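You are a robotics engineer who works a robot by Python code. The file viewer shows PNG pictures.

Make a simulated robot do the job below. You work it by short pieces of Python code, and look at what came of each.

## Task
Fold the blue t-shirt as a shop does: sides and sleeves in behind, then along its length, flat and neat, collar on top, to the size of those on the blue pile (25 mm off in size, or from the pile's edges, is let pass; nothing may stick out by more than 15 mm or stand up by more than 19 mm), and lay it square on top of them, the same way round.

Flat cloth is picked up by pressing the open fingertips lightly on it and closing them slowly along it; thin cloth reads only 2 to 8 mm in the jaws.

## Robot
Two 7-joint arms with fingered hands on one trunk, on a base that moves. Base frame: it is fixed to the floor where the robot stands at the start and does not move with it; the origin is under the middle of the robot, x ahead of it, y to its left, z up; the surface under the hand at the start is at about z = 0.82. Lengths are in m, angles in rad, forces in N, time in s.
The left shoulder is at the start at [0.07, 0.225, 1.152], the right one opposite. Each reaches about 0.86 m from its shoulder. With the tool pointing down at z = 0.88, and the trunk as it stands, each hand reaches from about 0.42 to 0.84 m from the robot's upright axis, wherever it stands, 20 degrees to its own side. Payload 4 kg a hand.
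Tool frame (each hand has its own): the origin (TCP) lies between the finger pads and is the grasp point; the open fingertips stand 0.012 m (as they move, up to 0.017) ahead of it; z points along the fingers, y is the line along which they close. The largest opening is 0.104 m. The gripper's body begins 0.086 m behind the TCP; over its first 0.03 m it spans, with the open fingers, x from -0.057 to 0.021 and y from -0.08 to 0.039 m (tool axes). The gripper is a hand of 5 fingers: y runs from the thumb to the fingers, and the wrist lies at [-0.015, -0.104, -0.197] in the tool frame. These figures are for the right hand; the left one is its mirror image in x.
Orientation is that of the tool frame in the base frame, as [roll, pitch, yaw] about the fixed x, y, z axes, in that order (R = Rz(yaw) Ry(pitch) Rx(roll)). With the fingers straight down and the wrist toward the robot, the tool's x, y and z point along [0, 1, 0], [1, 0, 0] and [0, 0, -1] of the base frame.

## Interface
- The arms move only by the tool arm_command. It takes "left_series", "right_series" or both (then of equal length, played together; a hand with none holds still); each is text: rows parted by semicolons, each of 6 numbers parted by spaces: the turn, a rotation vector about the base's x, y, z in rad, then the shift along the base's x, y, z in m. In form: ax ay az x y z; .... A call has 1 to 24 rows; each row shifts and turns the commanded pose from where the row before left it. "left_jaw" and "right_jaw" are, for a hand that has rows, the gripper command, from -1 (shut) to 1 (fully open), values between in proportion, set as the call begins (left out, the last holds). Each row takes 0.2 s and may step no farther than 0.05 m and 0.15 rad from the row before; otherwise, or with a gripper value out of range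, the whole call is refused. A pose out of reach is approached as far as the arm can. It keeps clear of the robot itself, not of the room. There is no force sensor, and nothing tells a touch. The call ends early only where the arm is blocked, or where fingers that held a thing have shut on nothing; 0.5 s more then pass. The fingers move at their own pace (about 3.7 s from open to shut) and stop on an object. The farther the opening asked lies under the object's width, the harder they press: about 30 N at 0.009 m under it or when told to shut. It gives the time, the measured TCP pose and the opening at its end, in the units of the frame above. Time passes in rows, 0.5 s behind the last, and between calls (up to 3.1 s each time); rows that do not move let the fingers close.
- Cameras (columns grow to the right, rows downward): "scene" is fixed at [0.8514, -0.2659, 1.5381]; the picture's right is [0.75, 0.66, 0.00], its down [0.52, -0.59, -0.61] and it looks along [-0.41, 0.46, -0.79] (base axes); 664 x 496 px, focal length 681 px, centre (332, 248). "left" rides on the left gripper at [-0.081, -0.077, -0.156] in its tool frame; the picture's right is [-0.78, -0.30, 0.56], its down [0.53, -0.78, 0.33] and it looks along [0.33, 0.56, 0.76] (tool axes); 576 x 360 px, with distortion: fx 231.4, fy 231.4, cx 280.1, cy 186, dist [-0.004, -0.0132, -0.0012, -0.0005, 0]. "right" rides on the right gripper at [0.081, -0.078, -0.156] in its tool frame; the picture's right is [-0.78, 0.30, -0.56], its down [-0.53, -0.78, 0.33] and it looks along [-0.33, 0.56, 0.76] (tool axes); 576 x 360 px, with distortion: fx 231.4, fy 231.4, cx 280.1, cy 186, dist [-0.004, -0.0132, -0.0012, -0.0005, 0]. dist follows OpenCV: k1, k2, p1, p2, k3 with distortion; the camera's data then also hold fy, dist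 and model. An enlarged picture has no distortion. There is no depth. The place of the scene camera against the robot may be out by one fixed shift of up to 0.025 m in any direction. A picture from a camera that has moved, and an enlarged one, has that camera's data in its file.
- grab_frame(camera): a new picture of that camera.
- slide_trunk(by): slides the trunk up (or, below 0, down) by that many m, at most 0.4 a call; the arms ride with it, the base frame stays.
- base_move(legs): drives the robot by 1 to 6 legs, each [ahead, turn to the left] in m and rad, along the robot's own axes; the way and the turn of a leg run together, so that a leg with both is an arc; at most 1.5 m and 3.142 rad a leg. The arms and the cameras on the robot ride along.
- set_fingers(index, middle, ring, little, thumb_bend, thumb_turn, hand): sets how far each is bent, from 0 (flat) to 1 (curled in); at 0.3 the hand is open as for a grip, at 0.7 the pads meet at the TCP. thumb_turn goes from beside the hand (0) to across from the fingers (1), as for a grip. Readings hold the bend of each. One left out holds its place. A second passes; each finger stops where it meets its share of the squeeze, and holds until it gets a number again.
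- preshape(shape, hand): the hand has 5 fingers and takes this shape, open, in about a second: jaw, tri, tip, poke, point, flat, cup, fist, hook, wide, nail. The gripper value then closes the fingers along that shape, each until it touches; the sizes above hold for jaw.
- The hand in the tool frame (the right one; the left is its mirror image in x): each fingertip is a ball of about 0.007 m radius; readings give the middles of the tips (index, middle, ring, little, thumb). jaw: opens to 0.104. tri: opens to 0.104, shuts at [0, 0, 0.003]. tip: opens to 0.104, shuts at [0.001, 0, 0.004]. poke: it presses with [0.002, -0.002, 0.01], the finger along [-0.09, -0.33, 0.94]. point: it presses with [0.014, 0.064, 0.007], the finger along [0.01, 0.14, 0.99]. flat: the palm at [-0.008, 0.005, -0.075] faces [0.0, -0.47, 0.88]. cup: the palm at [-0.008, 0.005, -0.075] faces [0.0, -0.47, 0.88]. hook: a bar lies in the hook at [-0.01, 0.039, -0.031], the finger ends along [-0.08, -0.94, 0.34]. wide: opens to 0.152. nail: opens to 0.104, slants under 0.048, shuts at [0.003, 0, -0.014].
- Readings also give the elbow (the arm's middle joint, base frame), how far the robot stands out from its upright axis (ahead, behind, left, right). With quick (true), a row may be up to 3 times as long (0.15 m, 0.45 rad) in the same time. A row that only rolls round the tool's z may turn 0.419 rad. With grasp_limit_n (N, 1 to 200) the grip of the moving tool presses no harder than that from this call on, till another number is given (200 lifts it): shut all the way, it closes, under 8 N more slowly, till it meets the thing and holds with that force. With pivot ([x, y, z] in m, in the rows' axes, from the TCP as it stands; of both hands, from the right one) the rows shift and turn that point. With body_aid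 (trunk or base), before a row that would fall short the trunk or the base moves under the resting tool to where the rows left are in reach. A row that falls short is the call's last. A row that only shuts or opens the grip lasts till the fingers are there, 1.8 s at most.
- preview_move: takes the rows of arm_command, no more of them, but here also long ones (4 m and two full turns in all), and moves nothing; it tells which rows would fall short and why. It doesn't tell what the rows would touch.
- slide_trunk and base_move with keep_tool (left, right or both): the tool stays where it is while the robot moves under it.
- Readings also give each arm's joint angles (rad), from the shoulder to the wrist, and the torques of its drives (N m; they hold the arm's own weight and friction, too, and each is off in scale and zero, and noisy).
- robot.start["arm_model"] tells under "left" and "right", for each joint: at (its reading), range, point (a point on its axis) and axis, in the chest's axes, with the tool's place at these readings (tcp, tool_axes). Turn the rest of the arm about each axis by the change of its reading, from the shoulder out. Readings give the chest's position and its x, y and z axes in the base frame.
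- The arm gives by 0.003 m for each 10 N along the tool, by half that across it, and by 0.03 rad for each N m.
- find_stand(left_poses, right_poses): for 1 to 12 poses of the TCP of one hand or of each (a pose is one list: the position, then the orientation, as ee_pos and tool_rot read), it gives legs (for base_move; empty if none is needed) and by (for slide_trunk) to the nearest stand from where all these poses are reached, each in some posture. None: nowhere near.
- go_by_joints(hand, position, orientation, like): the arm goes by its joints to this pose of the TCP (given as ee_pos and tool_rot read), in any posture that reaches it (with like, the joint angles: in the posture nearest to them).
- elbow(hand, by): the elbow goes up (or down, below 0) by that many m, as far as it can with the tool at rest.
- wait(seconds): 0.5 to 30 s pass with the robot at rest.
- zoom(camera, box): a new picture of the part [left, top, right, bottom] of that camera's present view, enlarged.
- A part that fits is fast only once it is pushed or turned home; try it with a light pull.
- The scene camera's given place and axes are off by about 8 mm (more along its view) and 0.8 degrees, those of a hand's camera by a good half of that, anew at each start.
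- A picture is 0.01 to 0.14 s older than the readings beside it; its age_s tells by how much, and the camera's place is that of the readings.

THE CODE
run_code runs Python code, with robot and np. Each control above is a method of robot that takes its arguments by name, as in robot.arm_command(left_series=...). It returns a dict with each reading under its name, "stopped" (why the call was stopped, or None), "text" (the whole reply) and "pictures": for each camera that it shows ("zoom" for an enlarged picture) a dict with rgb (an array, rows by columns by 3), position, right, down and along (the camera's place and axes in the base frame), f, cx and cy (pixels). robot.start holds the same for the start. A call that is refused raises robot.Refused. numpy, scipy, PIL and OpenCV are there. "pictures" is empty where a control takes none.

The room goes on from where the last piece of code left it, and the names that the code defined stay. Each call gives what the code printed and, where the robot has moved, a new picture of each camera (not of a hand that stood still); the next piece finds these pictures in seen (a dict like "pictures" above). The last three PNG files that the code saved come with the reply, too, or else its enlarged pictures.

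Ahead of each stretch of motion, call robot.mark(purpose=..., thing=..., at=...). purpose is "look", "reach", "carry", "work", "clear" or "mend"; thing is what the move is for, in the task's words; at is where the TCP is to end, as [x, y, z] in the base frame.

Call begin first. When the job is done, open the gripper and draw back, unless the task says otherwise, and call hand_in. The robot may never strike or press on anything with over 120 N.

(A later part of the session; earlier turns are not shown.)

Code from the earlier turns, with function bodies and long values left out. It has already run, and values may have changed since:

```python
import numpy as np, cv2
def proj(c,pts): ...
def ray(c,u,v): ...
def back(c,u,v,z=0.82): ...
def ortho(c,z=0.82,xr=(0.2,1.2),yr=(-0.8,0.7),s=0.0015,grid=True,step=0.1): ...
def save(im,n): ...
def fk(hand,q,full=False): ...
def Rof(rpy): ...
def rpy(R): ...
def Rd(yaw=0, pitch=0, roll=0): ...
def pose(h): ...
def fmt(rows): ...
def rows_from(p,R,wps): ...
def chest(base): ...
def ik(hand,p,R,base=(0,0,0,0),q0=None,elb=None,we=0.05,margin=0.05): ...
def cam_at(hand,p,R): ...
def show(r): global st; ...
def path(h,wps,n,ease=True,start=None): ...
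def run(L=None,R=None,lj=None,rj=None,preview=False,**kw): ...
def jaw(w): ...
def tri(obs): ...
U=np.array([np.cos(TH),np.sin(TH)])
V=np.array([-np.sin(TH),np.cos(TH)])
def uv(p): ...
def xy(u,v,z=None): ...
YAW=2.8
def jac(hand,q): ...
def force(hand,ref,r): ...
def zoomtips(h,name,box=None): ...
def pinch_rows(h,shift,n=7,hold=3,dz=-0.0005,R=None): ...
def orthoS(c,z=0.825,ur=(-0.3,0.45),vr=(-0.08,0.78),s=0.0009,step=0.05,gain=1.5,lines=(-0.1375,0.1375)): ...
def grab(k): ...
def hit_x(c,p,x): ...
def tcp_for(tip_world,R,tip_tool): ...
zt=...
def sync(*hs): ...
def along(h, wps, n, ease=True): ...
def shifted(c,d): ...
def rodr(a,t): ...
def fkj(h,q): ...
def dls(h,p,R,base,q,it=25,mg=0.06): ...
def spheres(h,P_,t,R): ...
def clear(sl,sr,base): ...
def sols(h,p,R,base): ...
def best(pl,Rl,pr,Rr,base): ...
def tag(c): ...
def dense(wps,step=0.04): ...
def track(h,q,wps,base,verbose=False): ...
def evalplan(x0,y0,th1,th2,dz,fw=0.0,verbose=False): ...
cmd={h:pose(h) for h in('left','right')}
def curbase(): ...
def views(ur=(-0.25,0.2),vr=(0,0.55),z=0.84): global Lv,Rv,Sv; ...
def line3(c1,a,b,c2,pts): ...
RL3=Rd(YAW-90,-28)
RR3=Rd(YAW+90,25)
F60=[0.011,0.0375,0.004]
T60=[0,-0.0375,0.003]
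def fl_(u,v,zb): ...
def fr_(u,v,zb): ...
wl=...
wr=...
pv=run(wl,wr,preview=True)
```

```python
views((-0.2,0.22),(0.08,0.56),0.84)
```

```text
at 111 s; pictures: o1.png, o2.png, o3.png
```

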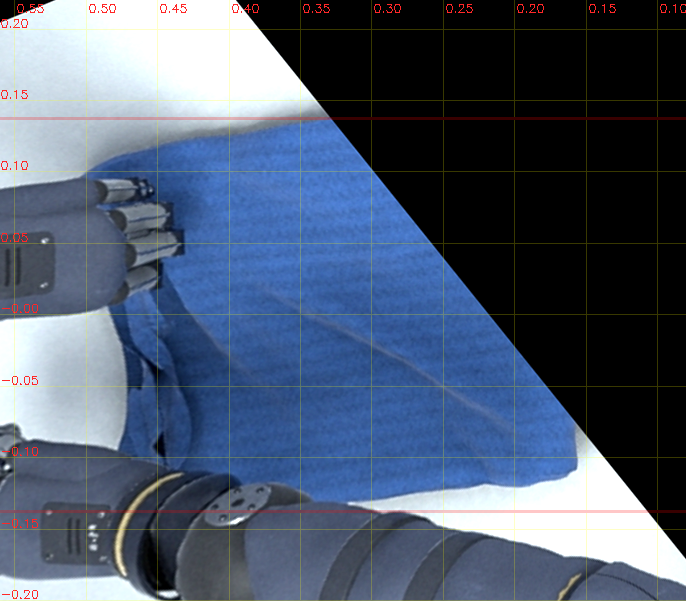

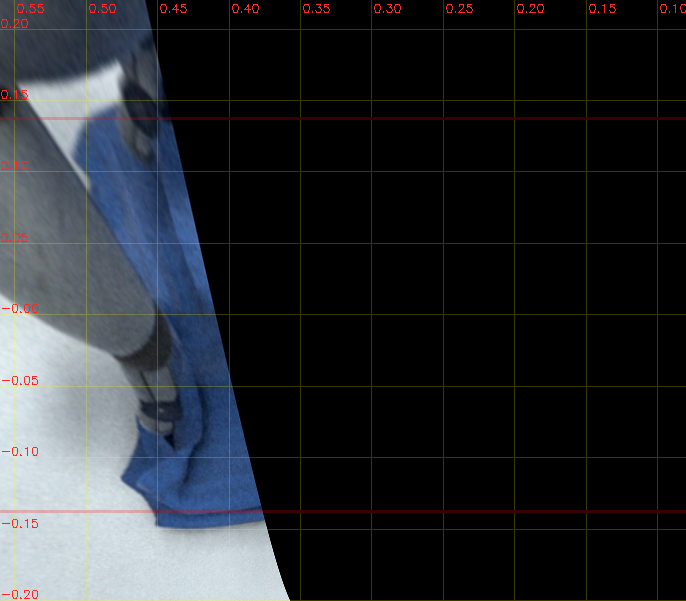

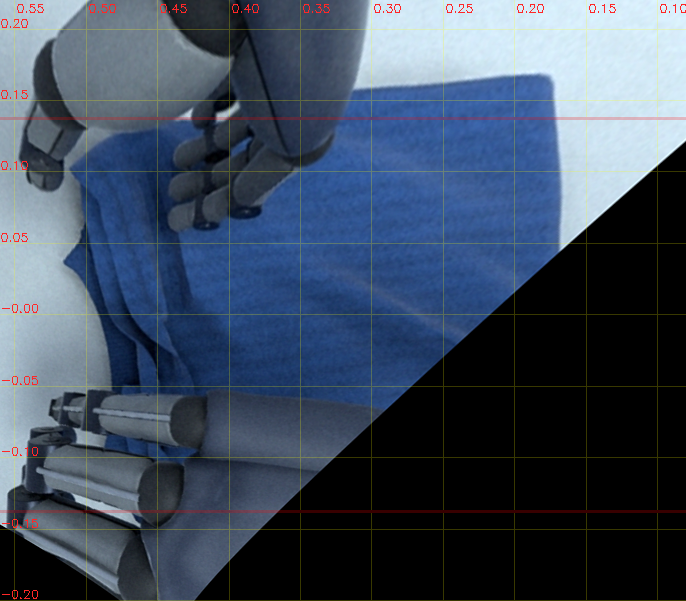

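```python
cs=zt('scene','z1.png',[190,380,350,496],1.9);cs2=zt('scene','z2.png',[370,270,570,420],1.9);cl=zt('left','z3.png',[100,0,330,170],1.9)
```

```text
at 111 s; pictures: z1.png, z2.png, z3.png
```

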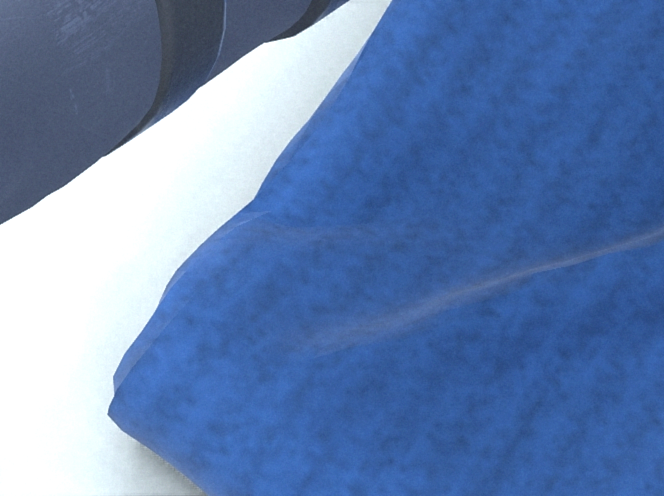

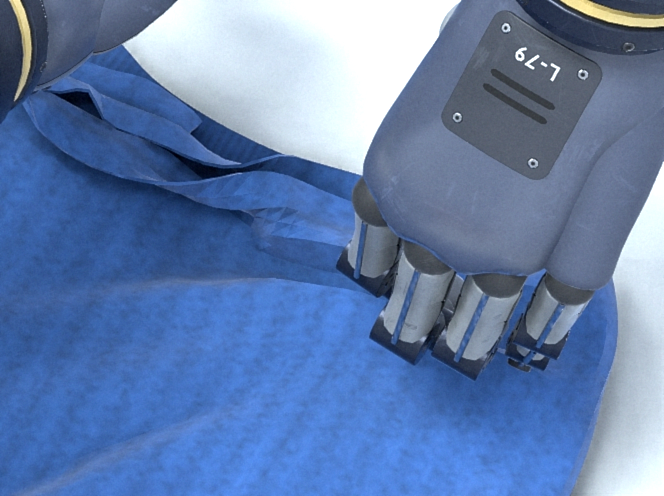

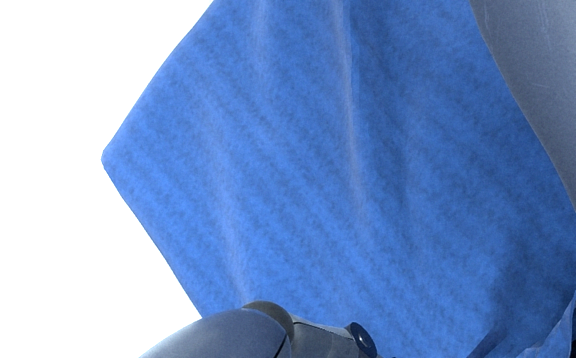

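```python
sync()
PA=7.5
RLp=Rd(YAW+PA-90);RRp=Rd(YAW+PA+90)
pL=xy(0.078,0.455,0.90);pR=xy(-0.113,0.420,0.90)
wl=along('left',[(xy(0.07,0.465,0.908),Rd(YAW+4-90,-14)),(pL,RLp)],7)
wr=along('right',[(xy(-0.105,0.44,0.905),Rd(YAW+4+90,12)),(pR,RRp)],7)
pv=run(wl+[(xy(0.078,0.455,0.835),RLp)],wr+[(xy(-0.113,0.425,0.835),RRp)],preview=True)
if 'every row' in pv['text']:
    robot.mark(purpose='reach',thing='collar end of the folded blue t-shirt',at=list(pR))
    r=run(wl,wr,lj=jaw(0.055),rj=jaw(0.055))
    views((-0.2,0.22),(0.08,0.56),0.84)
```

```text
every row is in reach
left fingertips at the last pose, as now bent (base frame): [[0.77, 0.108, 0.831], [0.787, 0.111, 0.831], [0.802, 0.113, 0.835], [0.819, 0.114, 0.847], [0.762, 0.183, 0.832]]
right fingertips at the last pose, as now bent (base frame): [[0.567, 0.142, 0.831], [0.584, 0.145, 0.831], [0.599, 0.149, 0.835], [0.615, 0.153, 0.847], [0.586, 0.07, 0.832]]
t 113.7 stopped None
left [0.7692 0.1464 0.9   ] cmd err [-0.0003  0.0006  0.    ] rot [-3.14, -0.002, 0.187] w 0.0541 elb [0.473, 0.321, 1.182]
   q [0.99, 0.946, -1.267, 1.295, 1.944, -1.073, -1.333] tq [17.15, 4.86, 7.26, -0.04, 0.68, 0.31, -0.1]
right [0.5803 0.1024 0.9008] cmd err [-0.0001  0.0009  0.0008] rot [-3.14, 0.002, -2.969] w 0.0545 elb [0.593, -0.307, 1.1269]
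   q [1.038, -0.171, -1.606, 1.335, 1.185, -0.878, -0.234] tq [12.99, -5.86, 6.27, 3.67, 0.23, 0.57, -0.04]
base [0.2429, -0.1675, 0.029] chest [0.2418, -0.1683, 1.2912] out [0.6, 0.27, 0.55, 0.31]
at 114 s; pictures: scene, right, left, o1.png, o2.png, o3.png
```

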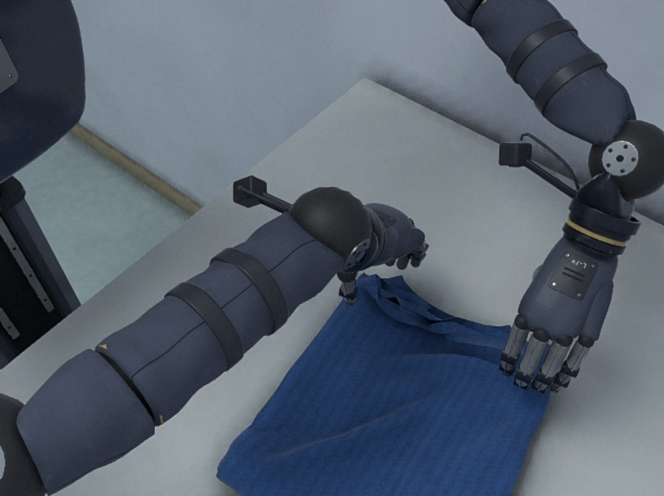

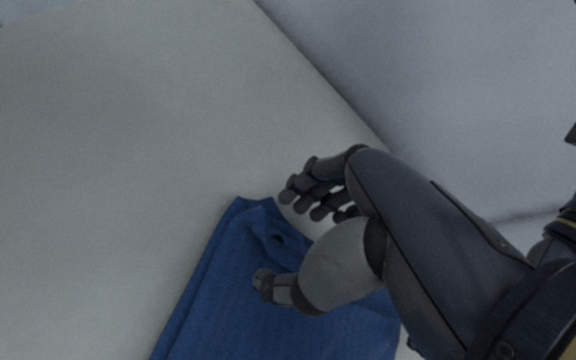

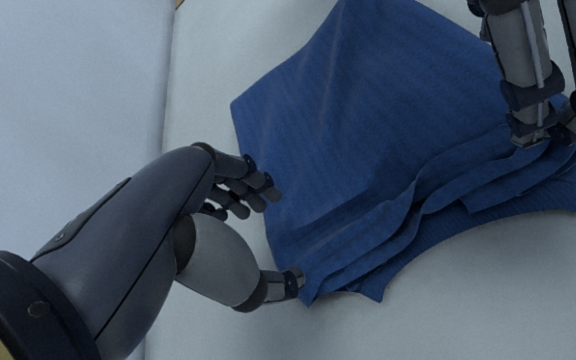

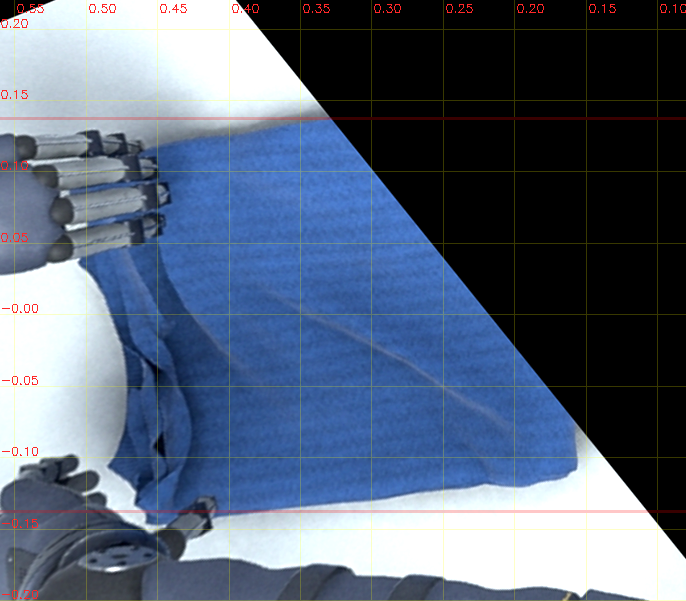

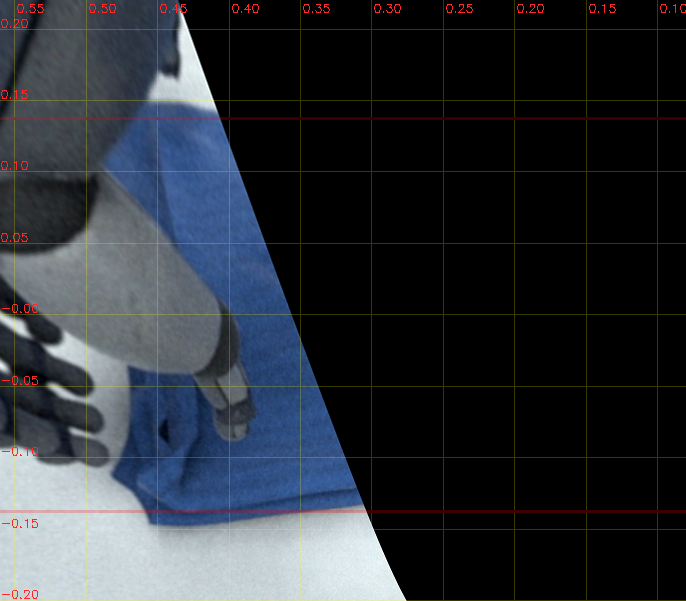

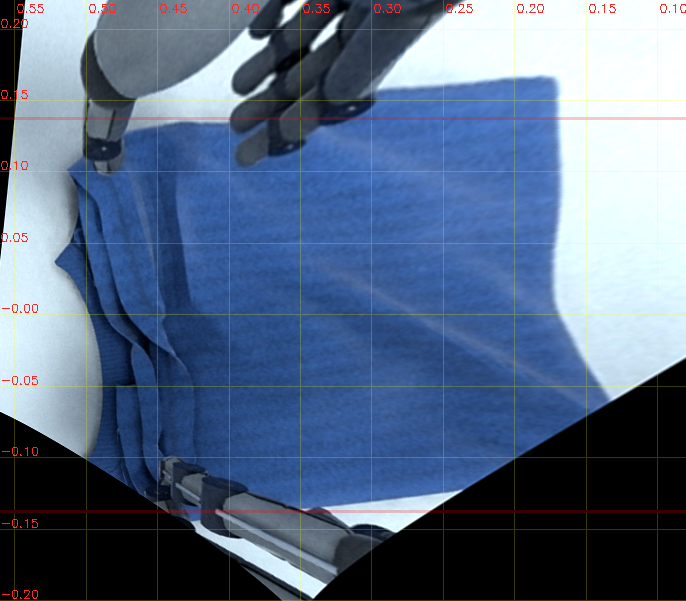

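```python
cl=zt('left','z1.png',[250,200,430,330],1.9);cr=zt('right','z2.png',[190,170,350,290],2.4);cs=zt('scene','z3.png',[330,250,530,400],1.9)
```

```text
at 114 s; pictures: z1.png, z2.png, z3.png
```

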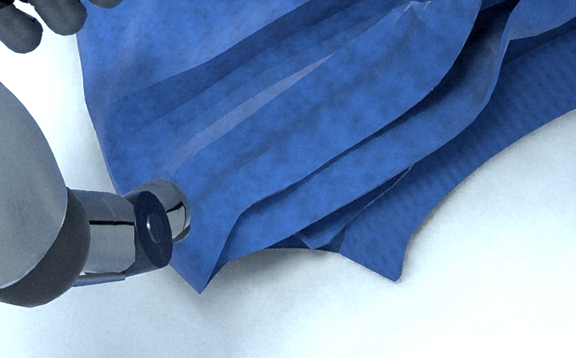

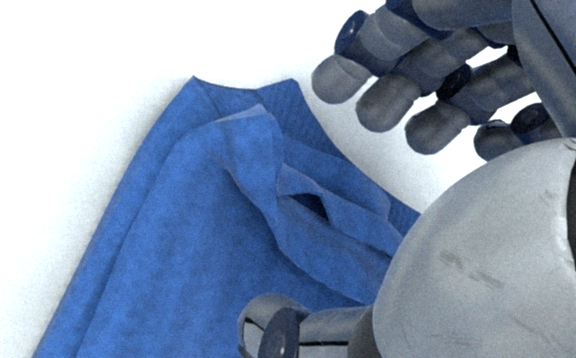

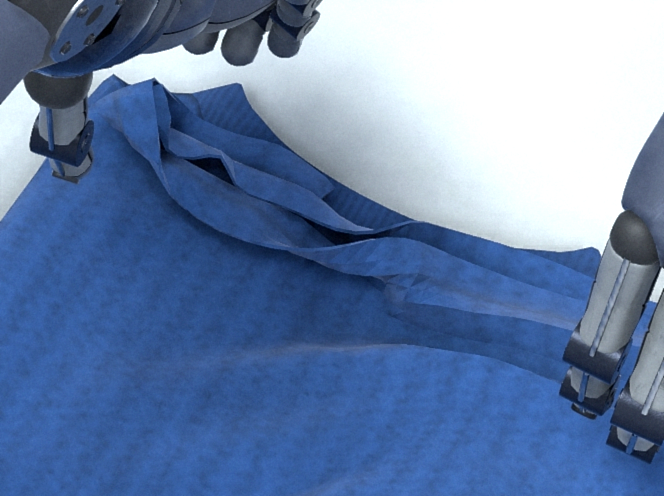

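```python
for n,obs in [('near shoulder',[(cr,(194,76)),(cs,(113,75))]),('near collar tip',[(cr,(295,79)),(cs,(241,83))]),('near hem corner',[(cr,(261,104)),(cs,(154,78))]),('far collar tip',[(cl,(399,282)),(cs,(597,248))]),('near flap corner',[(cr,(389,208)),(cs,(333,187))])]:
    p,e=tri(obs);print(n,uv(p),round(p[2],4),e)
for z in(0.825,0.84,0.85):print(z,'far hem corner',uv(back(cl,200,294,z)),'neck',uv(back(cl,338,253,z)),'edge',uv(back(cl,240,214,z)),uv(back(cl,270,248,z)),'far side',uv(back(cl,115,190,z)),uv(back(cl,85,100,z)))
```

```text
near shoulder [-0.1454  0.4571] 0.8397 [array([ 1.5, -1.7]), array([-1.4,  1.7])]
near collar tip [-0.1083  0.4906] 0.8305 [array([ 1. , -1.5]), array([-1.1,  1.7])]
near hem corner [-0.1244  0.4534] 0.86 [array([ 1.5, -1.8]), array([-1.4,  1.8])]
far collar tip [0.0372 0.5214] 0.8202 [array([ 7.4, -7.7]), array([9.3, 0.3])]
near flap corner [-0.0506  0.4646] 0.8425 [array([ 2.7, -3.5]), array([-2.7,  4. ])]
0.825 far hem corner [0.1089 0.5134] neck [0.0548 0.5112] edge [0.0853 0.4912] [0.0776 0.5046] far side [0.1375 0.4686] [0.1451 0.4263]
0.84 far hem corner [0.101  0.5139] neck [0.0504 0.5118] edge [0.0789 0.4931] [0.0717 0.5057] far side [0.1277 0.472 ] [0.1349 0.4324]
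0.85 far hem corner [0.0957 0.5142] neck [0.0474 0.5122] edge [0.0746 0.4944] [0.0678 0.5064] far side [0.1212 0.4743] [0.128  0.4365]
at 114 s; pictures: none, as the robot has not moved
```

```python
sync()
PA=9
RLp=Rd(YAW+PA-90,0.3);RRp=Rd(YAW+PA+90,-0.3)
B=np.cos(np.radians(PA))*V-np.sin(np.radians(PA))*U
gL=xy(0.0765,0.453);gR=xy(-0.1135,0.422)
robot.mark(purpose='reach',thing='collar end of the folded blue t-shirt',at=[*gR,0.835])
r=run(path('left',[([*gL,0.86],RLp),([*gL,0.835],RLp)],7),path('right',[([*gR,0.86],RRp),([*gR,0.835],RRp)],7))
cl=zt('left','z1.png',[200,150,430,330],1.9);cr=zt('right','z2.png',[190,150,400,310],2.4)
```

```text
t 115.6 stopped None
left [0.7687 0.1414 0.8395] cmd err [ 0.0006 -0.0023  0.0045] rot [3.129, -0.009, 0.206] w 0.0541 elb [0.48, 0.303, 1.154]
   q [0.906, 0.866, -1.283, 1.161, 1.979, -0.99, -1.45] tq [11.47, 5.15, 3.58, -0.25, -0.25, 0.08, -0.1]
right [0.5783 0.1038 0.8381] cmd err [-0.0015  0.0003  0.0031] rot [-3.138, 0.0, -2.937] w 0.0551 elb [0.565, -0.296, 1.092]
   q [0.897, -0.208, -1.593, 1.159, 1.173, -0.827, -0.435] tq [11.22, -4.25, 2.84, 3.36, -0.18, 0.02, -0.1]
base [0.2429, -0.1675, 0.029] chest [0.2401, -0.1695, 1.2907] out [0.6, 0.27, 0.53, 0.31]
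at 116 s; pictures: scene, right, left, z1.png, z2.png
```

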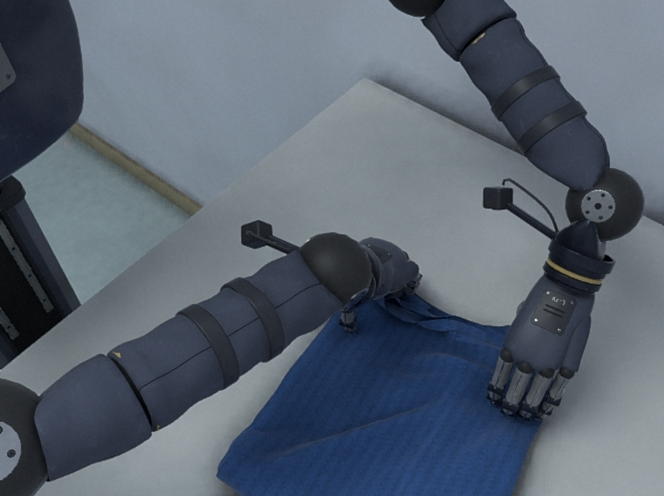

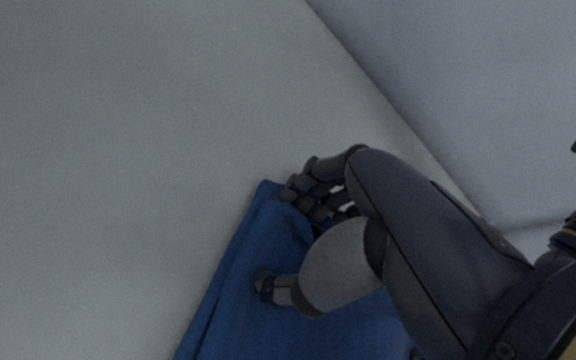

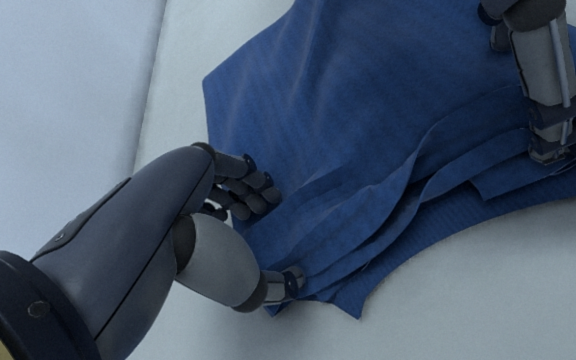

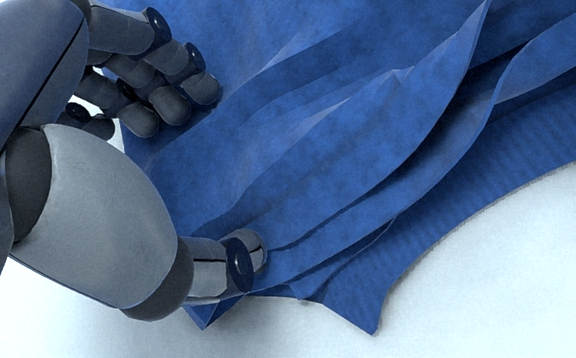

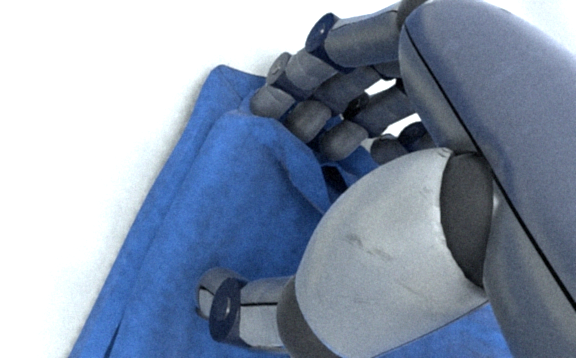

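```python
r=run(pinch_rows('left',-B*0.012,n=9,hold=3,dz=0.001),pinch_rows('right',-B*0.012,n=9,hold=3,dz=0.0),lj=-1,rj=-1)
for h in('left','right'):print(h,r[h+'_fingertips'])
pL=np.r_[gL-B*0.03,0.90];pR=np.r_[gR-B*0.03,0.90]
robot.mark(purpose='carry',thing='folded blue t-shirt',at=list(pR))
r=run(path('left',[(pL,RLp)],6),path('right',[(pR,RRp)],6))
for h in('left','right'):print(h,r[h+'_fingertips'])
cl=zt('left','z1.png',[200,60,576,330],1.9);cr=zt('right','z2.png',[170,150,420,340],2.4);cs=zt('scene','z3.png',[300,220,580,430],1.9)
```

```text
t 118.5 stopped None
left [0.7715 0.1294 0.8403] cmd err [ 0.001  -0.0025  0.0043] rot [3.135, -0.007, 0.206] w 0.004 elb [0.483, 0.3, 1.153]
   q [0.913, 0.852, -1.29, 1.176, 1.957, -0.977, -1.414] tq [13.34, 5.8, 3.35, -0.77, -0.39, -0.07, 0.04]
right [0.5815 0.0926 0.8396] cmd err [-0.0008  0.0009  0.0046] rot [-3.14, 0.002, -2.937] w 0.0003 elb [0.568, -0.308, 1.09]
   q [0.901, -0.169, -1.59, 1.204, 1.169, -0.831, -0.429] tq [10.42, -3.13, 2.42, 2.78, -0.12, -0.28, -0.1]
base [0.2429, -0.1675, 0.029] chest [0.2404, -0.1696, 1.2905] out [0.6, 0.27, 0.53, 0.31]
left [[-0.0075, 0.008, 0.0046], [0.0109, 0.007, 0.0028], [0.028, 0.0029, 0.0006], [0.0425, 0.004, -0.0121], [-0.001, -0.0114, 0.003]]
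right [[0.0058, 0.0016, 0.0028], [-0.0097, 0.0024, 0.0038], [-0.0276, 0.0016, -0.0005], [-0.0417, 0.002, -0.0117], [-0.0011, -0.0222, 0.0033]]
t 120.3 stopped None
left [0.7744 0.1137 0.8995] cmd err [ 0.0002 -0.0006 -0.0005] rot [3.14, -0.003, 0.206] w 0.0 elb [0.482, 0.313, 1.177]
   q [0.995, 0.911, -1.278, 1.342, 1.897, -1.025, -1.232] tq [18.63, 5.05, 7.69, 0.11, 0.72, 0.27, 0.03]
right [0.5866 0.0736 0.8994] cmd err [ 0.0006 -0.0005 -0.0006] rot [-3.138, -0.002, -2.939] w 0.0 elb [0.591, -0.334, 1.111]
   q [0.988, -0.087, -1.532, 1.41, 1.169, -0.944, -0.312] tq [13.93, -5.16, 6.15, 5.02, 0.18, 0.53, 0.02]
base [0.2429, -0.1675, 0.029] chest [0.242, -0.1685, 1.2904] out [0.61, 0.27, 0.54, 0.31]
left [[-0.0074, 0.008, 0.0051], [0.0118, 0.0057, 0.0028], [0.0287, 0.0022, 0.001], [0.0422, 0.0023, -0.0116], [-0.001, -0.0097, 0.0033]]
right [[0.0058, 0.0019, 0.0036], [-0.0118, 0.0021, 0.0053], [-0.0283, 0.0001, 0.001], [-0.0417, 0.002, -0.0117], [-0.0011, -0.0203, 0.0025]]
at 121 s; pictures: scene, right, left, z1.png, z2.png, z3.png
```

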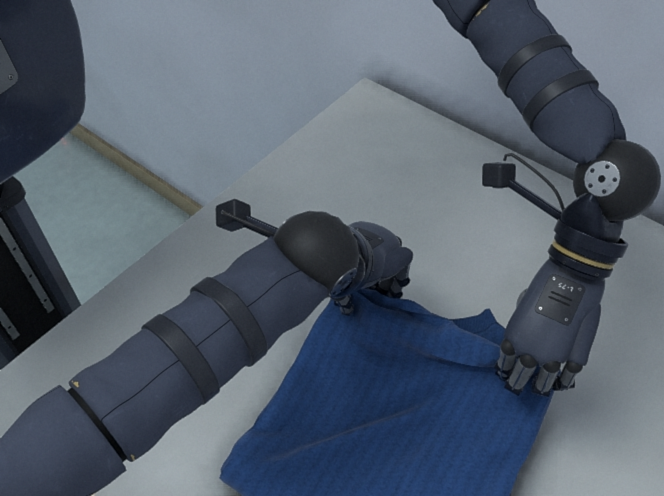

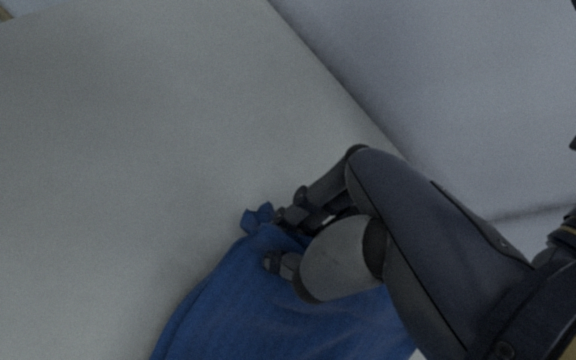

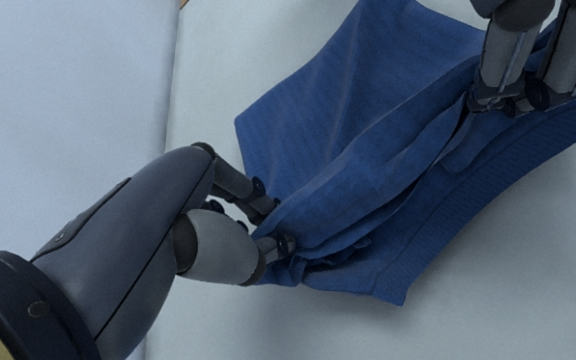

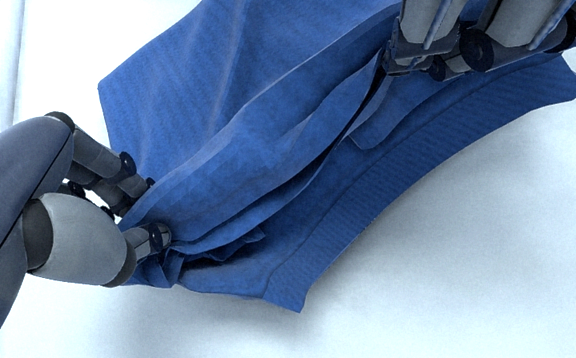

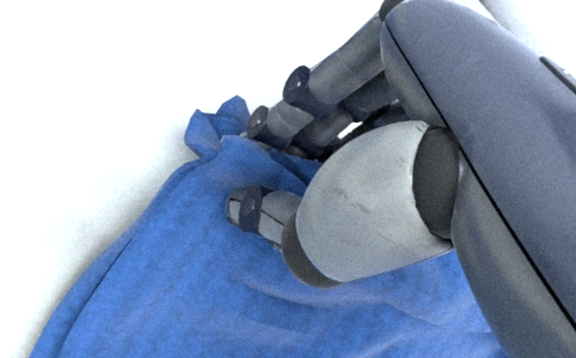

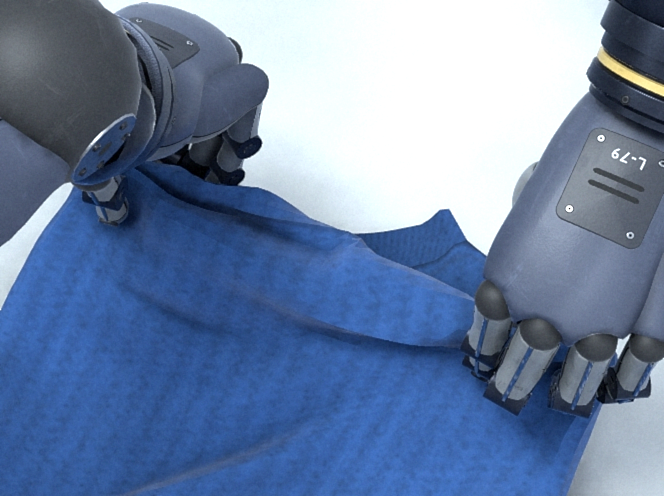

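```python
p,e=tri([(cl,(301,313)),(cs,(445,209))]);print('far collar tip',uv(p),p[2],e)
Rv=grab('right');Lv=grab('left')
cl2=zt('left','z1.png',[420,0,576,180],2.2);cl3=zt('left','z3.png',[230,210,400,320],2.2);cr2=zt('right','z2.png',[220,180,320,280],2.8)
```

```text
far collar tip [0.015  0.4905] 0.872829319291846 [array([ 6.7, -6.8]), array([10.4,  0.5])]
at 121 s; pictures: z1.png, z3.png, z2.png
```

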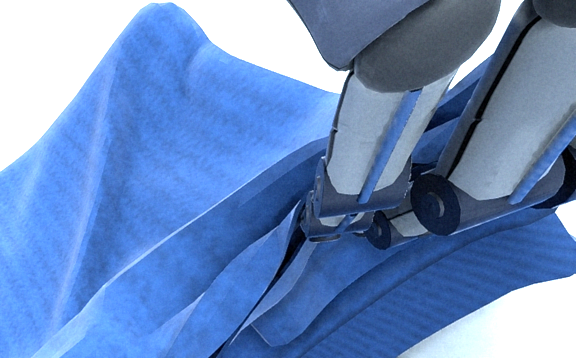

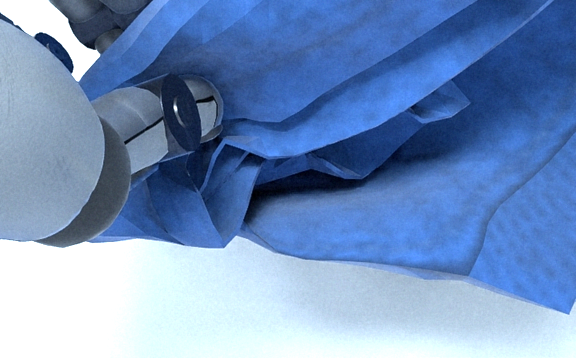

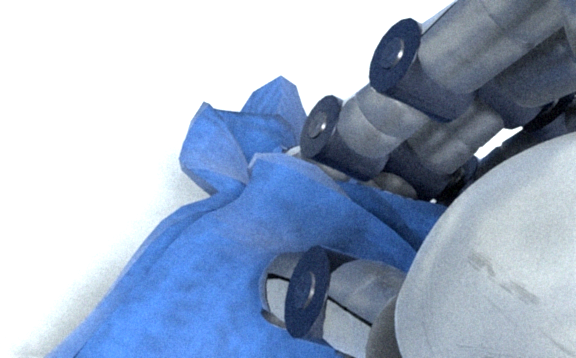

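```python
sync()
SEP=np.linalg.norm(gL-gR);print(SEP)
def pair(c,z,ang,tilt=0,sep=None):
    # c: midpoint xy; ang: heading of the near->far line (deg); tilt>0: fingers lean toward +y
    n=np.array([np.cos(np.radians(ang)),np.sin(np.radians(ang))]);s=(sep or SEP)/2;c=np.array(c)
    return (np.r_[c+n*s,z],Rd(ang-90,-tilt)),(np.r_[c-n*s,z],Rd(ang+90,tilt))
m0=(cmd['left'][0]+cmd['right'][0])[:2]/2;print(m0)
W=[pair(m0+[0.006,-0.04],0.97,11.8),pair(m0+[0.015,-0.11],1.05,11),pair(m0+[0.018,-0.19],1.12,9),pair([0.675,-0.18],1.17,6.5),pair([0.64,-0.255],1.19,4)]
wl=along('left',[w[0] for w in W],20);wr=along('right',[w[1] for w in W],20)
pv=run(wl,wr,preview=True)
if 'every row' in pv['text']:
    robot.mark(purpose='carry',thing='folded blue t-shirt',at=list(wr[-1][0]))
    r=run(wl,wr)
```

```text
0.1925123372669919
[0.6805 0.0936]
every row is in reach
left fingertips at the last pose, as now bent (base frame): [[0.731, -0.257, 1.185], [0.744, -0.254, 1.186], [0.764, -0.248, 1.189], [0.778, -0.247, 1.202], [0.733, -0.238, 1.187]]
right fingertips at the last pose, as now bent (base frame): [[0.537, -0.26, 1.186], [0.555, -0.259, 1.185], [0.571, -0.258, 1.189], [0.585, -0.257, 1.202], [0.546, -0.281, 1.187]]
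t 125.9 stopped None
left [ 0.7356 -0.249   1.1909] cmd err [-0.0004 -0.0007  0.0009] rot [3.14, 0.003, 0.07] w 0.0 elb [0.626, 0.133, 1.307]
   q [1.599, 0.253, -1.316, 1.517, 1.758, -1.208, -0.274] tq [23.08, 1.24, 8.26, -1.52, 0.17, 0.8, -0.01]
right [ 0.544  -0.2616  1.1896] cmd err [ 0.      0.0001 -0.0004] rot [-3.14, 0.0, -3.068] w 0.0 elb [0.53, -0.643, 1.255]
   q [1.321, 0.946, -0.888, 2.414, 1.925, -1.354, -0.126] tq [10.68, 1.1, 5.14, -1.2, 0.1, 0.71, -0.04]
base [0.2429, -0.1675, 0.029] chest [0.2421, -0.1688, 1.2933] out [0.55, 0.27, 0.36, 0.56]
at 126 s; pictures: scene, right, left
```

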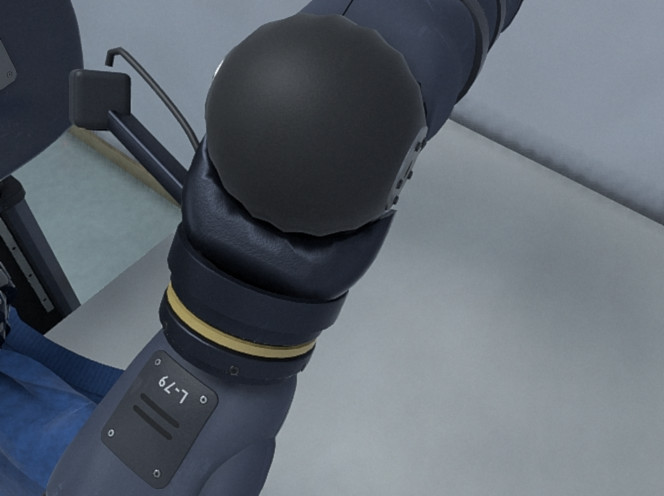

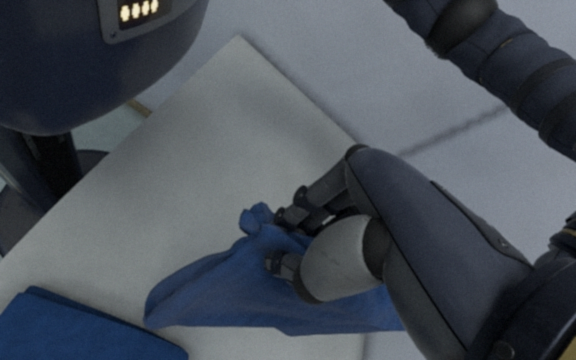

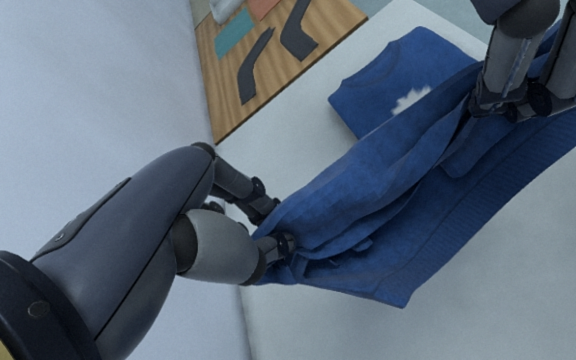

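```python
Rv=grab('right')
for z in(0.86,0.88,0.90,0.92):print(z,back(Rv,146,324,z),back(Rv,148,298,z),back(Rv,275,328,z))
cr=zt('right','z2.png',[120,180,410,360],2.2)
robot.mark(purpose='carry',thing='folded blue t-shirt',at=list(cmd['right'][0]))
r=robot.base_move(legs=[[0.0,-0.90]],keep_tool='both');show(r)
```

```text
0.86 [ 0.5465 -0.3726  0.86  ] [ 0.5257 -0.3389  0.86  ] [ 0.7856 -0.2874  0.86  ]
0.88 [ 0.5433 -0.3714  0.88  ] [ 0.5234 -0.3392  0.88  ] [ 0.7726 -0.2897  0.88  ]
0.9 [ 0.5401 -0.3703  0.9   ] [ 0.521  -0.3394  0.9   ] [ 0.7595 -0.2921  0.9   ]
0.92 [ 0.5369 -0.3691  0.92  ] [ 0.5187 -0.3397  0.92  ] [ 0.7465 -0.2944  0.92  ]
t 134.5 stopped None
left [ 0.7368 -0.2414  1.1907] cmd err [0.0008 0.0069 0.0007] rot [-3.142, 0.0, 0.082] w 0.0 elb [0.694, 0.157, 1.298]
   q [1.548, 1.681, -1.182, 2.265, 1.826, -1.204, -0.017] tq [5.46, 0.89, 6.69, -3.28, -0.04, 0.81, -0.04]
right [ 0.5449 -0.2569  1.1896] cmd err [ 0.0009  0.0048 -0.0004] rot [3.142, 0.0, -3.06] w 0.0 elb [0.378, -0.571, 1.261]
   q [1.456, -0.136, -1.169, 1.669, 1.909, -1.494, -0.665] tq [13.52, -1.1, 6.77, 1.07, 0.52, 0.54, -0.01]
base [0.2439, -0.1722, -0.856] chest [0.2421, -0.1686, 1.2902] out [0.46, 0.27, 0.62, 0.31]
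at 135 s; pictures: scene, right, left, z2.png
```

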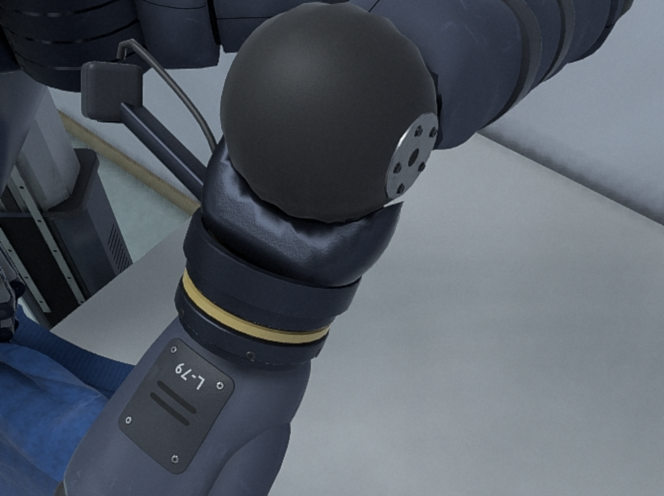

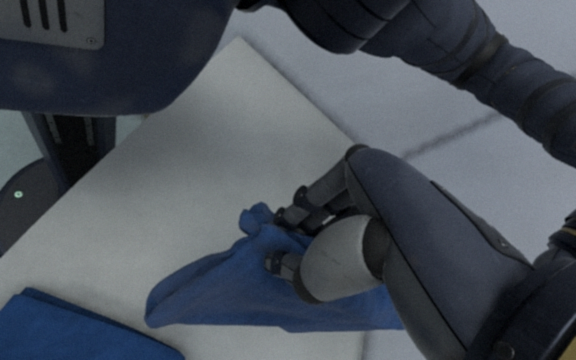

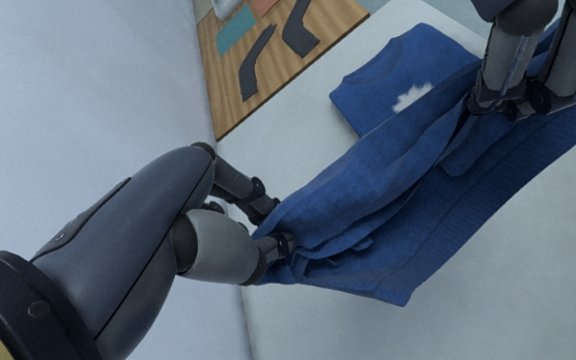

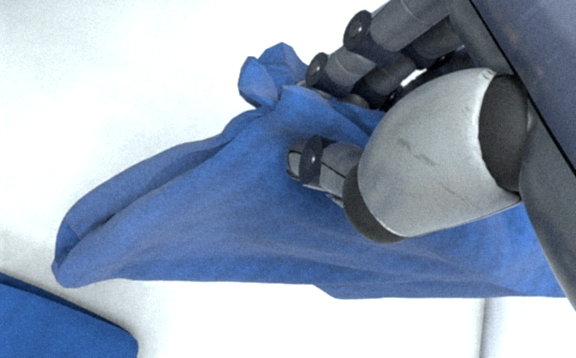

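```python
cmd={h:pose(h) for h in('left','right')}
PF=np.array([0.503,-0.384]);PD=np.array([np.sin(np.radians(4)),-np.cos(np.radians(4))]);PN=np.array([np.cos(np.radians(4)),np.sin(np.radians(4))])
def mid(d,off=-0.0035): return PF+PD*d+PN*off
W=[pair([0.575,-0.285],1.19,4.3,10),pair(mid(-0.06),1.19,4,20)]
wl=along('left',[w[0] for w in W],12);wr=along('right',[w[1] for w in W],12)
W2=[pair(mid(0.03),1.14,4,25),pair(mid(0.12),1.08,4,28),pair(mid(0.2),0.99,4,30),pair(mid(0.265),0.90,4,30)]
pv=run(wl+[w[0] for w in W2],wr+[w[1] for w in W2],preview=True)
if 'every row' in pv['text']:
    robot.mark(purpose='carry',thing='folded blue t-shirt',at=list(wr[-1][0]))
    r=run(wl,wr)
    cr=zt('right','z2.png',[60,150,400,360],2.2)
```

```text
every row is in reach
left fingertips at the last pose, as now bent (base frame): [[0.609, -0.647, 0.891], [0.622, -0.644, 0.892], [0.642, -0.641, 0.898], [0.657, -0.647, 0.909], [0.611, -0.633, 0.901]]
right fingertips at the last pose, as now bent (base frame): [[0.415, -0.652, 0.898], [0.434, -0.65, 0.897], [0.449, -0.652, 0.9], [0.464, -0.657, 0.912], [0.425, -0.671, 0.888]]
t 137.8 stopped None
left [ 0.5909 -0.3171  1.1903] cmd err [-0.0004  0.0006  0.0003] rot [-2.794, 0.005, 0.072] w 0.0 elb [0.785, -0.05, 1.32]
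   q [1.686, 0.974, -1.206, 2.349, 1.742, -1.628, 0.757] tq [12.31, 1.25, 5.7, -3.94, -0.33, 0.41, -0.07]
right [ 0.3989 -0.331   1.1902] cmd err [-0.0004  0.0001  0.0002] rot [2.787, -0.002, -3.075] w 0.0 elb [0.22, -0.662, 1.174]
   q [1.147, 0.407, -0.953, 2.169, 2.182, -1.412, -0.717] tq [13.38, -0.46, 5.1, 0.6, 0.8, 0.64, 0.0]
base [0.2439, -0.1721, -0.855] chest [0.2422, -0.1685, 1.2903] out [0.43, 0.27, 0.56, 0.41]
at 138 s; pictures: scene, right, left, z2.png
```

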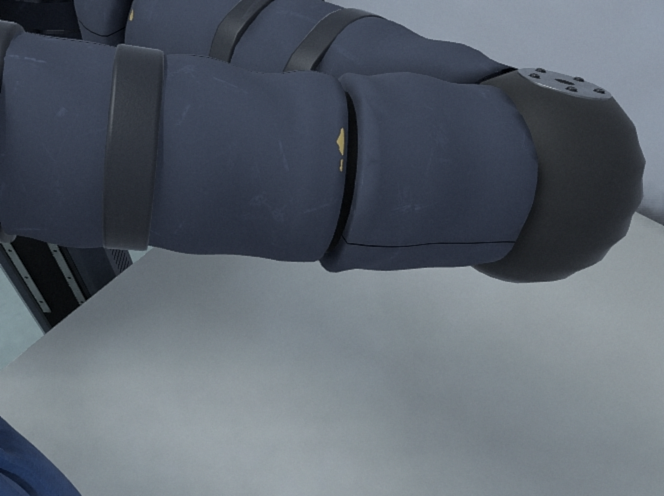

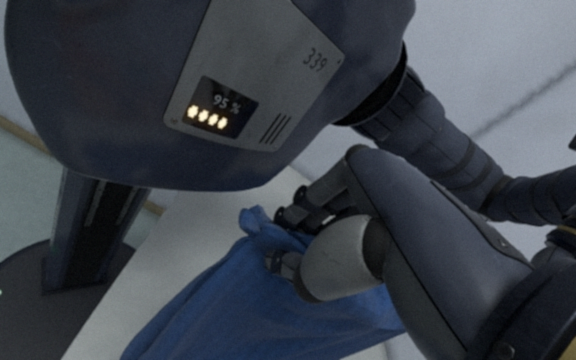

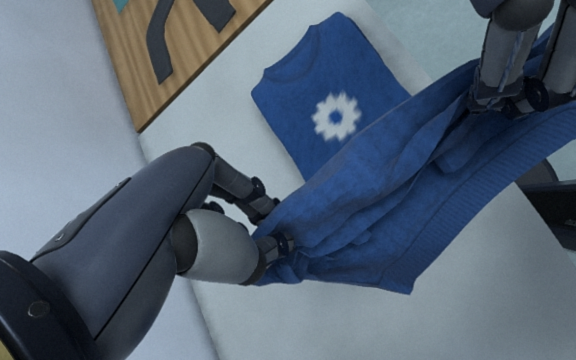

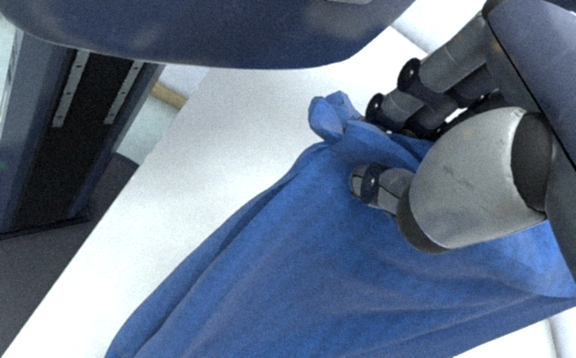

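```python
Rv=grab('right');Lv=grab('left')
pl2=zt('left','z1.png',[235,0,435,190],1.5)
save(ortho(pl2,0.852,(0.3,0.75),(-0.8,-0.3),0.0005,step=0.05),'o1.png')
for z in(0.9,0.94,0.98,1.02):print(z,back(Rv,121,359,z),back(Rv,138,359,z),back(Rv,352,359,z),back(Rv,404,331,z))
print(Lv['position'],Rv['position'])
for z in(0.9,0.95):print(back(Lv,308,183,z),back(Lv,412,98,z))
```

```text
0.9 [ 0.3783 -0.3848  0.9   ] [ 0.3977 -0.3783  0.9   ] [ 0.8366 -0.2425  0.9   ] [ 1.1091 -0.0831  0.9   ]
0.94 [ 0.3733 -0.3924  0.94  ] [ 0.3908 -0.3865  0.94  ] [ 0.7869 -0.2639  0.94  ] [ 1.0329 -0.1201  0.94  ]
0.98 [ 0.3683 -0.4001  0.98  ] [ 0.3839 -0.3948  0.98  ] [ 0.7373 -0.2854  0.98  ] [ 0.9566 -0.1571  0.98  ]
1.02 [ 0.3633 -0.4077  1.02  ] [ 0.377 -0.403  1.02 ] [ 0.6876 -0.3069  1.02  ] [ 0.8804 -0.1941  1.02  ]
[ 0.5087 -0.3037  1.363 ] [ 0.3269 -0.4629  1.3105]
[ 0.6297 -0.3992  0.9   ] [ 0.3901 -0.4411  0.9   ]
[ 0.6166 -0.3889  0.95  ] [ 0.4029 -0.4263  0.95  ]
at 139 s; pictures: z1.png, o1.png
```

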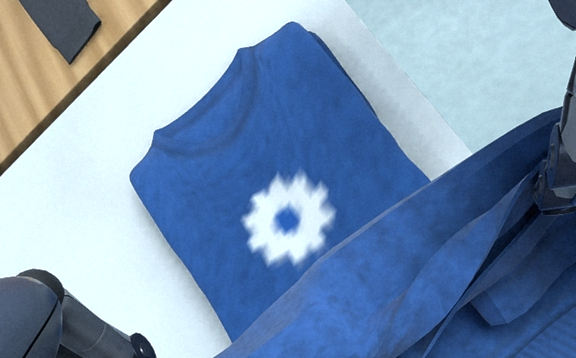

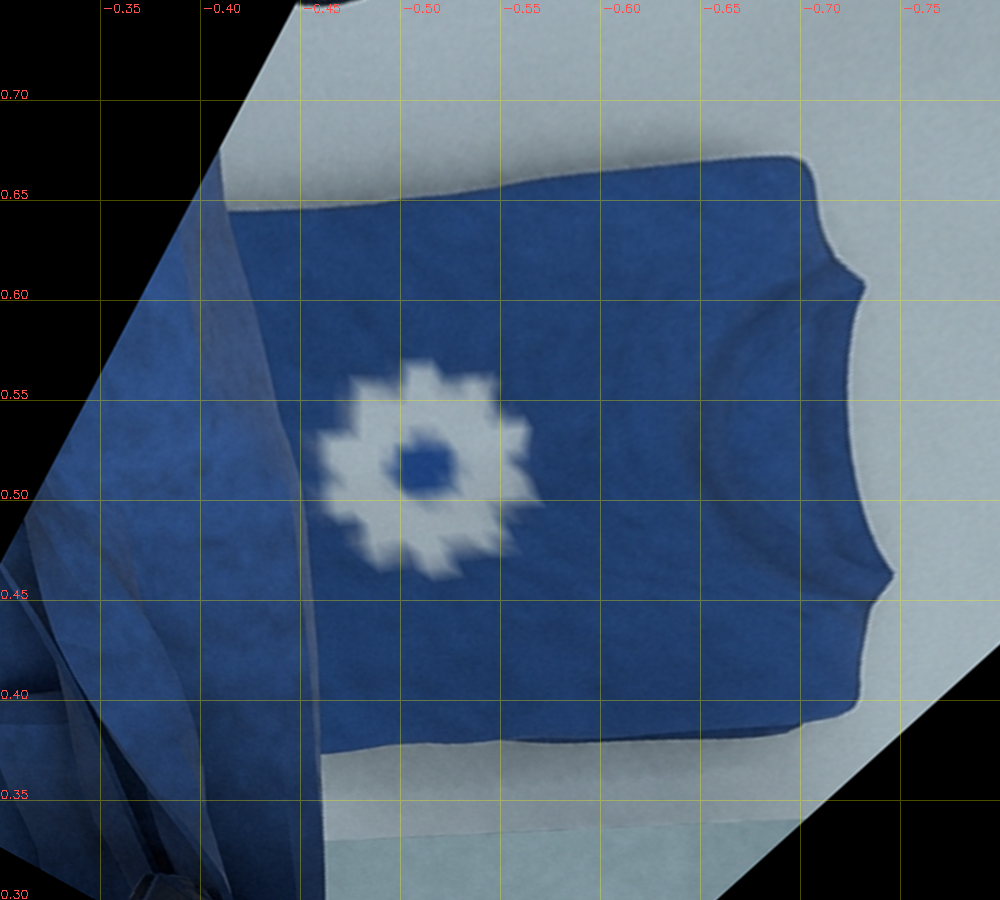

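```python
sync()
PF=np.array([0.5045,-0.385])
W=[pair(mid(-0.035),1.155,4,20),pair(mid(0.01),1.135,4,20),pair(mid(0.065),1.11,4,20)]
wl=along('left',[w[0] for w in W],10);wr=along('right',[w[1] for w in W],10)
pv=run(wl,wr,preview=True)
def pview(c,z,name,g=1.6,s=0.0007):
    im=ortho(c,z,(0.28,0.78),(-0.85,-0.25),s,step=0.05);im=np.clip(im*g,0,255).astype(np.uint8)
    o=np.array([[0.641,-0.378],[0.670,-0.706],[0.606,-0.735],[0.458,-0.752],[0.388,-0.728],[0.366,-0.395]])
    cv2.polylines(im,[np.stack([(-0.25-o[:,1])/s,(0.78-o[:,0])/s],1).round().astype(np.int32)],True,(255,0,0),1);save(im,name)
if 'every row' in pv['text']:
    robot.mark(purpose='carry',thing='folded blue t-shirt',at=list(wr[-1][0]))
    r=run(wl,wr)
    cr=zt('right','z2.png',[60,150,400,360],2.2);Rv=grab('right');pview(Rv,0.87,'o2.png',2.0)
```

```text
every row is in reach
left fingertips at the last pose, as now bent (base frame): [[0.597, -0.451, 1.102], [0.61, -0.448, 1.102], [0.63, -0.443, 1.108], [0.645, -0.447, 1.12], [0.599, -0.435, 1.109]]
right fingertips at the last pose, as now bent (base frame): [[0.403, -0.454, 1.107], [0.422, -0.452, 1.106], [0.437, -0.453, 1.11], [0.452, -0.456, 1.122], [0.413, -0.474, 1.101]]
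t 141.8 stopped None
left [ 0.6021 -0.4444  1.1093] cmd err [ 0.0005 -0.001  -0.0007] rot [-2.789, -0.003, 0.072] w 0.0 elb [0.777, -0.154, 1.279]
   q [1.517, 0.665, -1.375, 2.012, 1.412, -1.511, 0.689] tq [17.88, 0.76, 7.57, -1.94, -0.39, 0.49, -0.01]
right [ 0.4098 -0.457   1.1099] cmd err [ 0.0003 -0.0002 -0.0001] rot [2.791, -0.002, -3.073] w 0.0 elb [0.149, -0.666, 1.148]
   q [1.002, 0.597, -0.941, 1.894, 2.176, -1.662, -1.161] tq [13.98, 1.59, 5.82, 2.59, 1.12, 0.31, -0.04]
base [0.2439, -0.1721, -0.855] chest [0.2418, -0.1688, 1.29] out [0.53, 0.27, 0.48, 0.47]
at 142 s; pictures: scene, right, left, z2.png, o2.png
```

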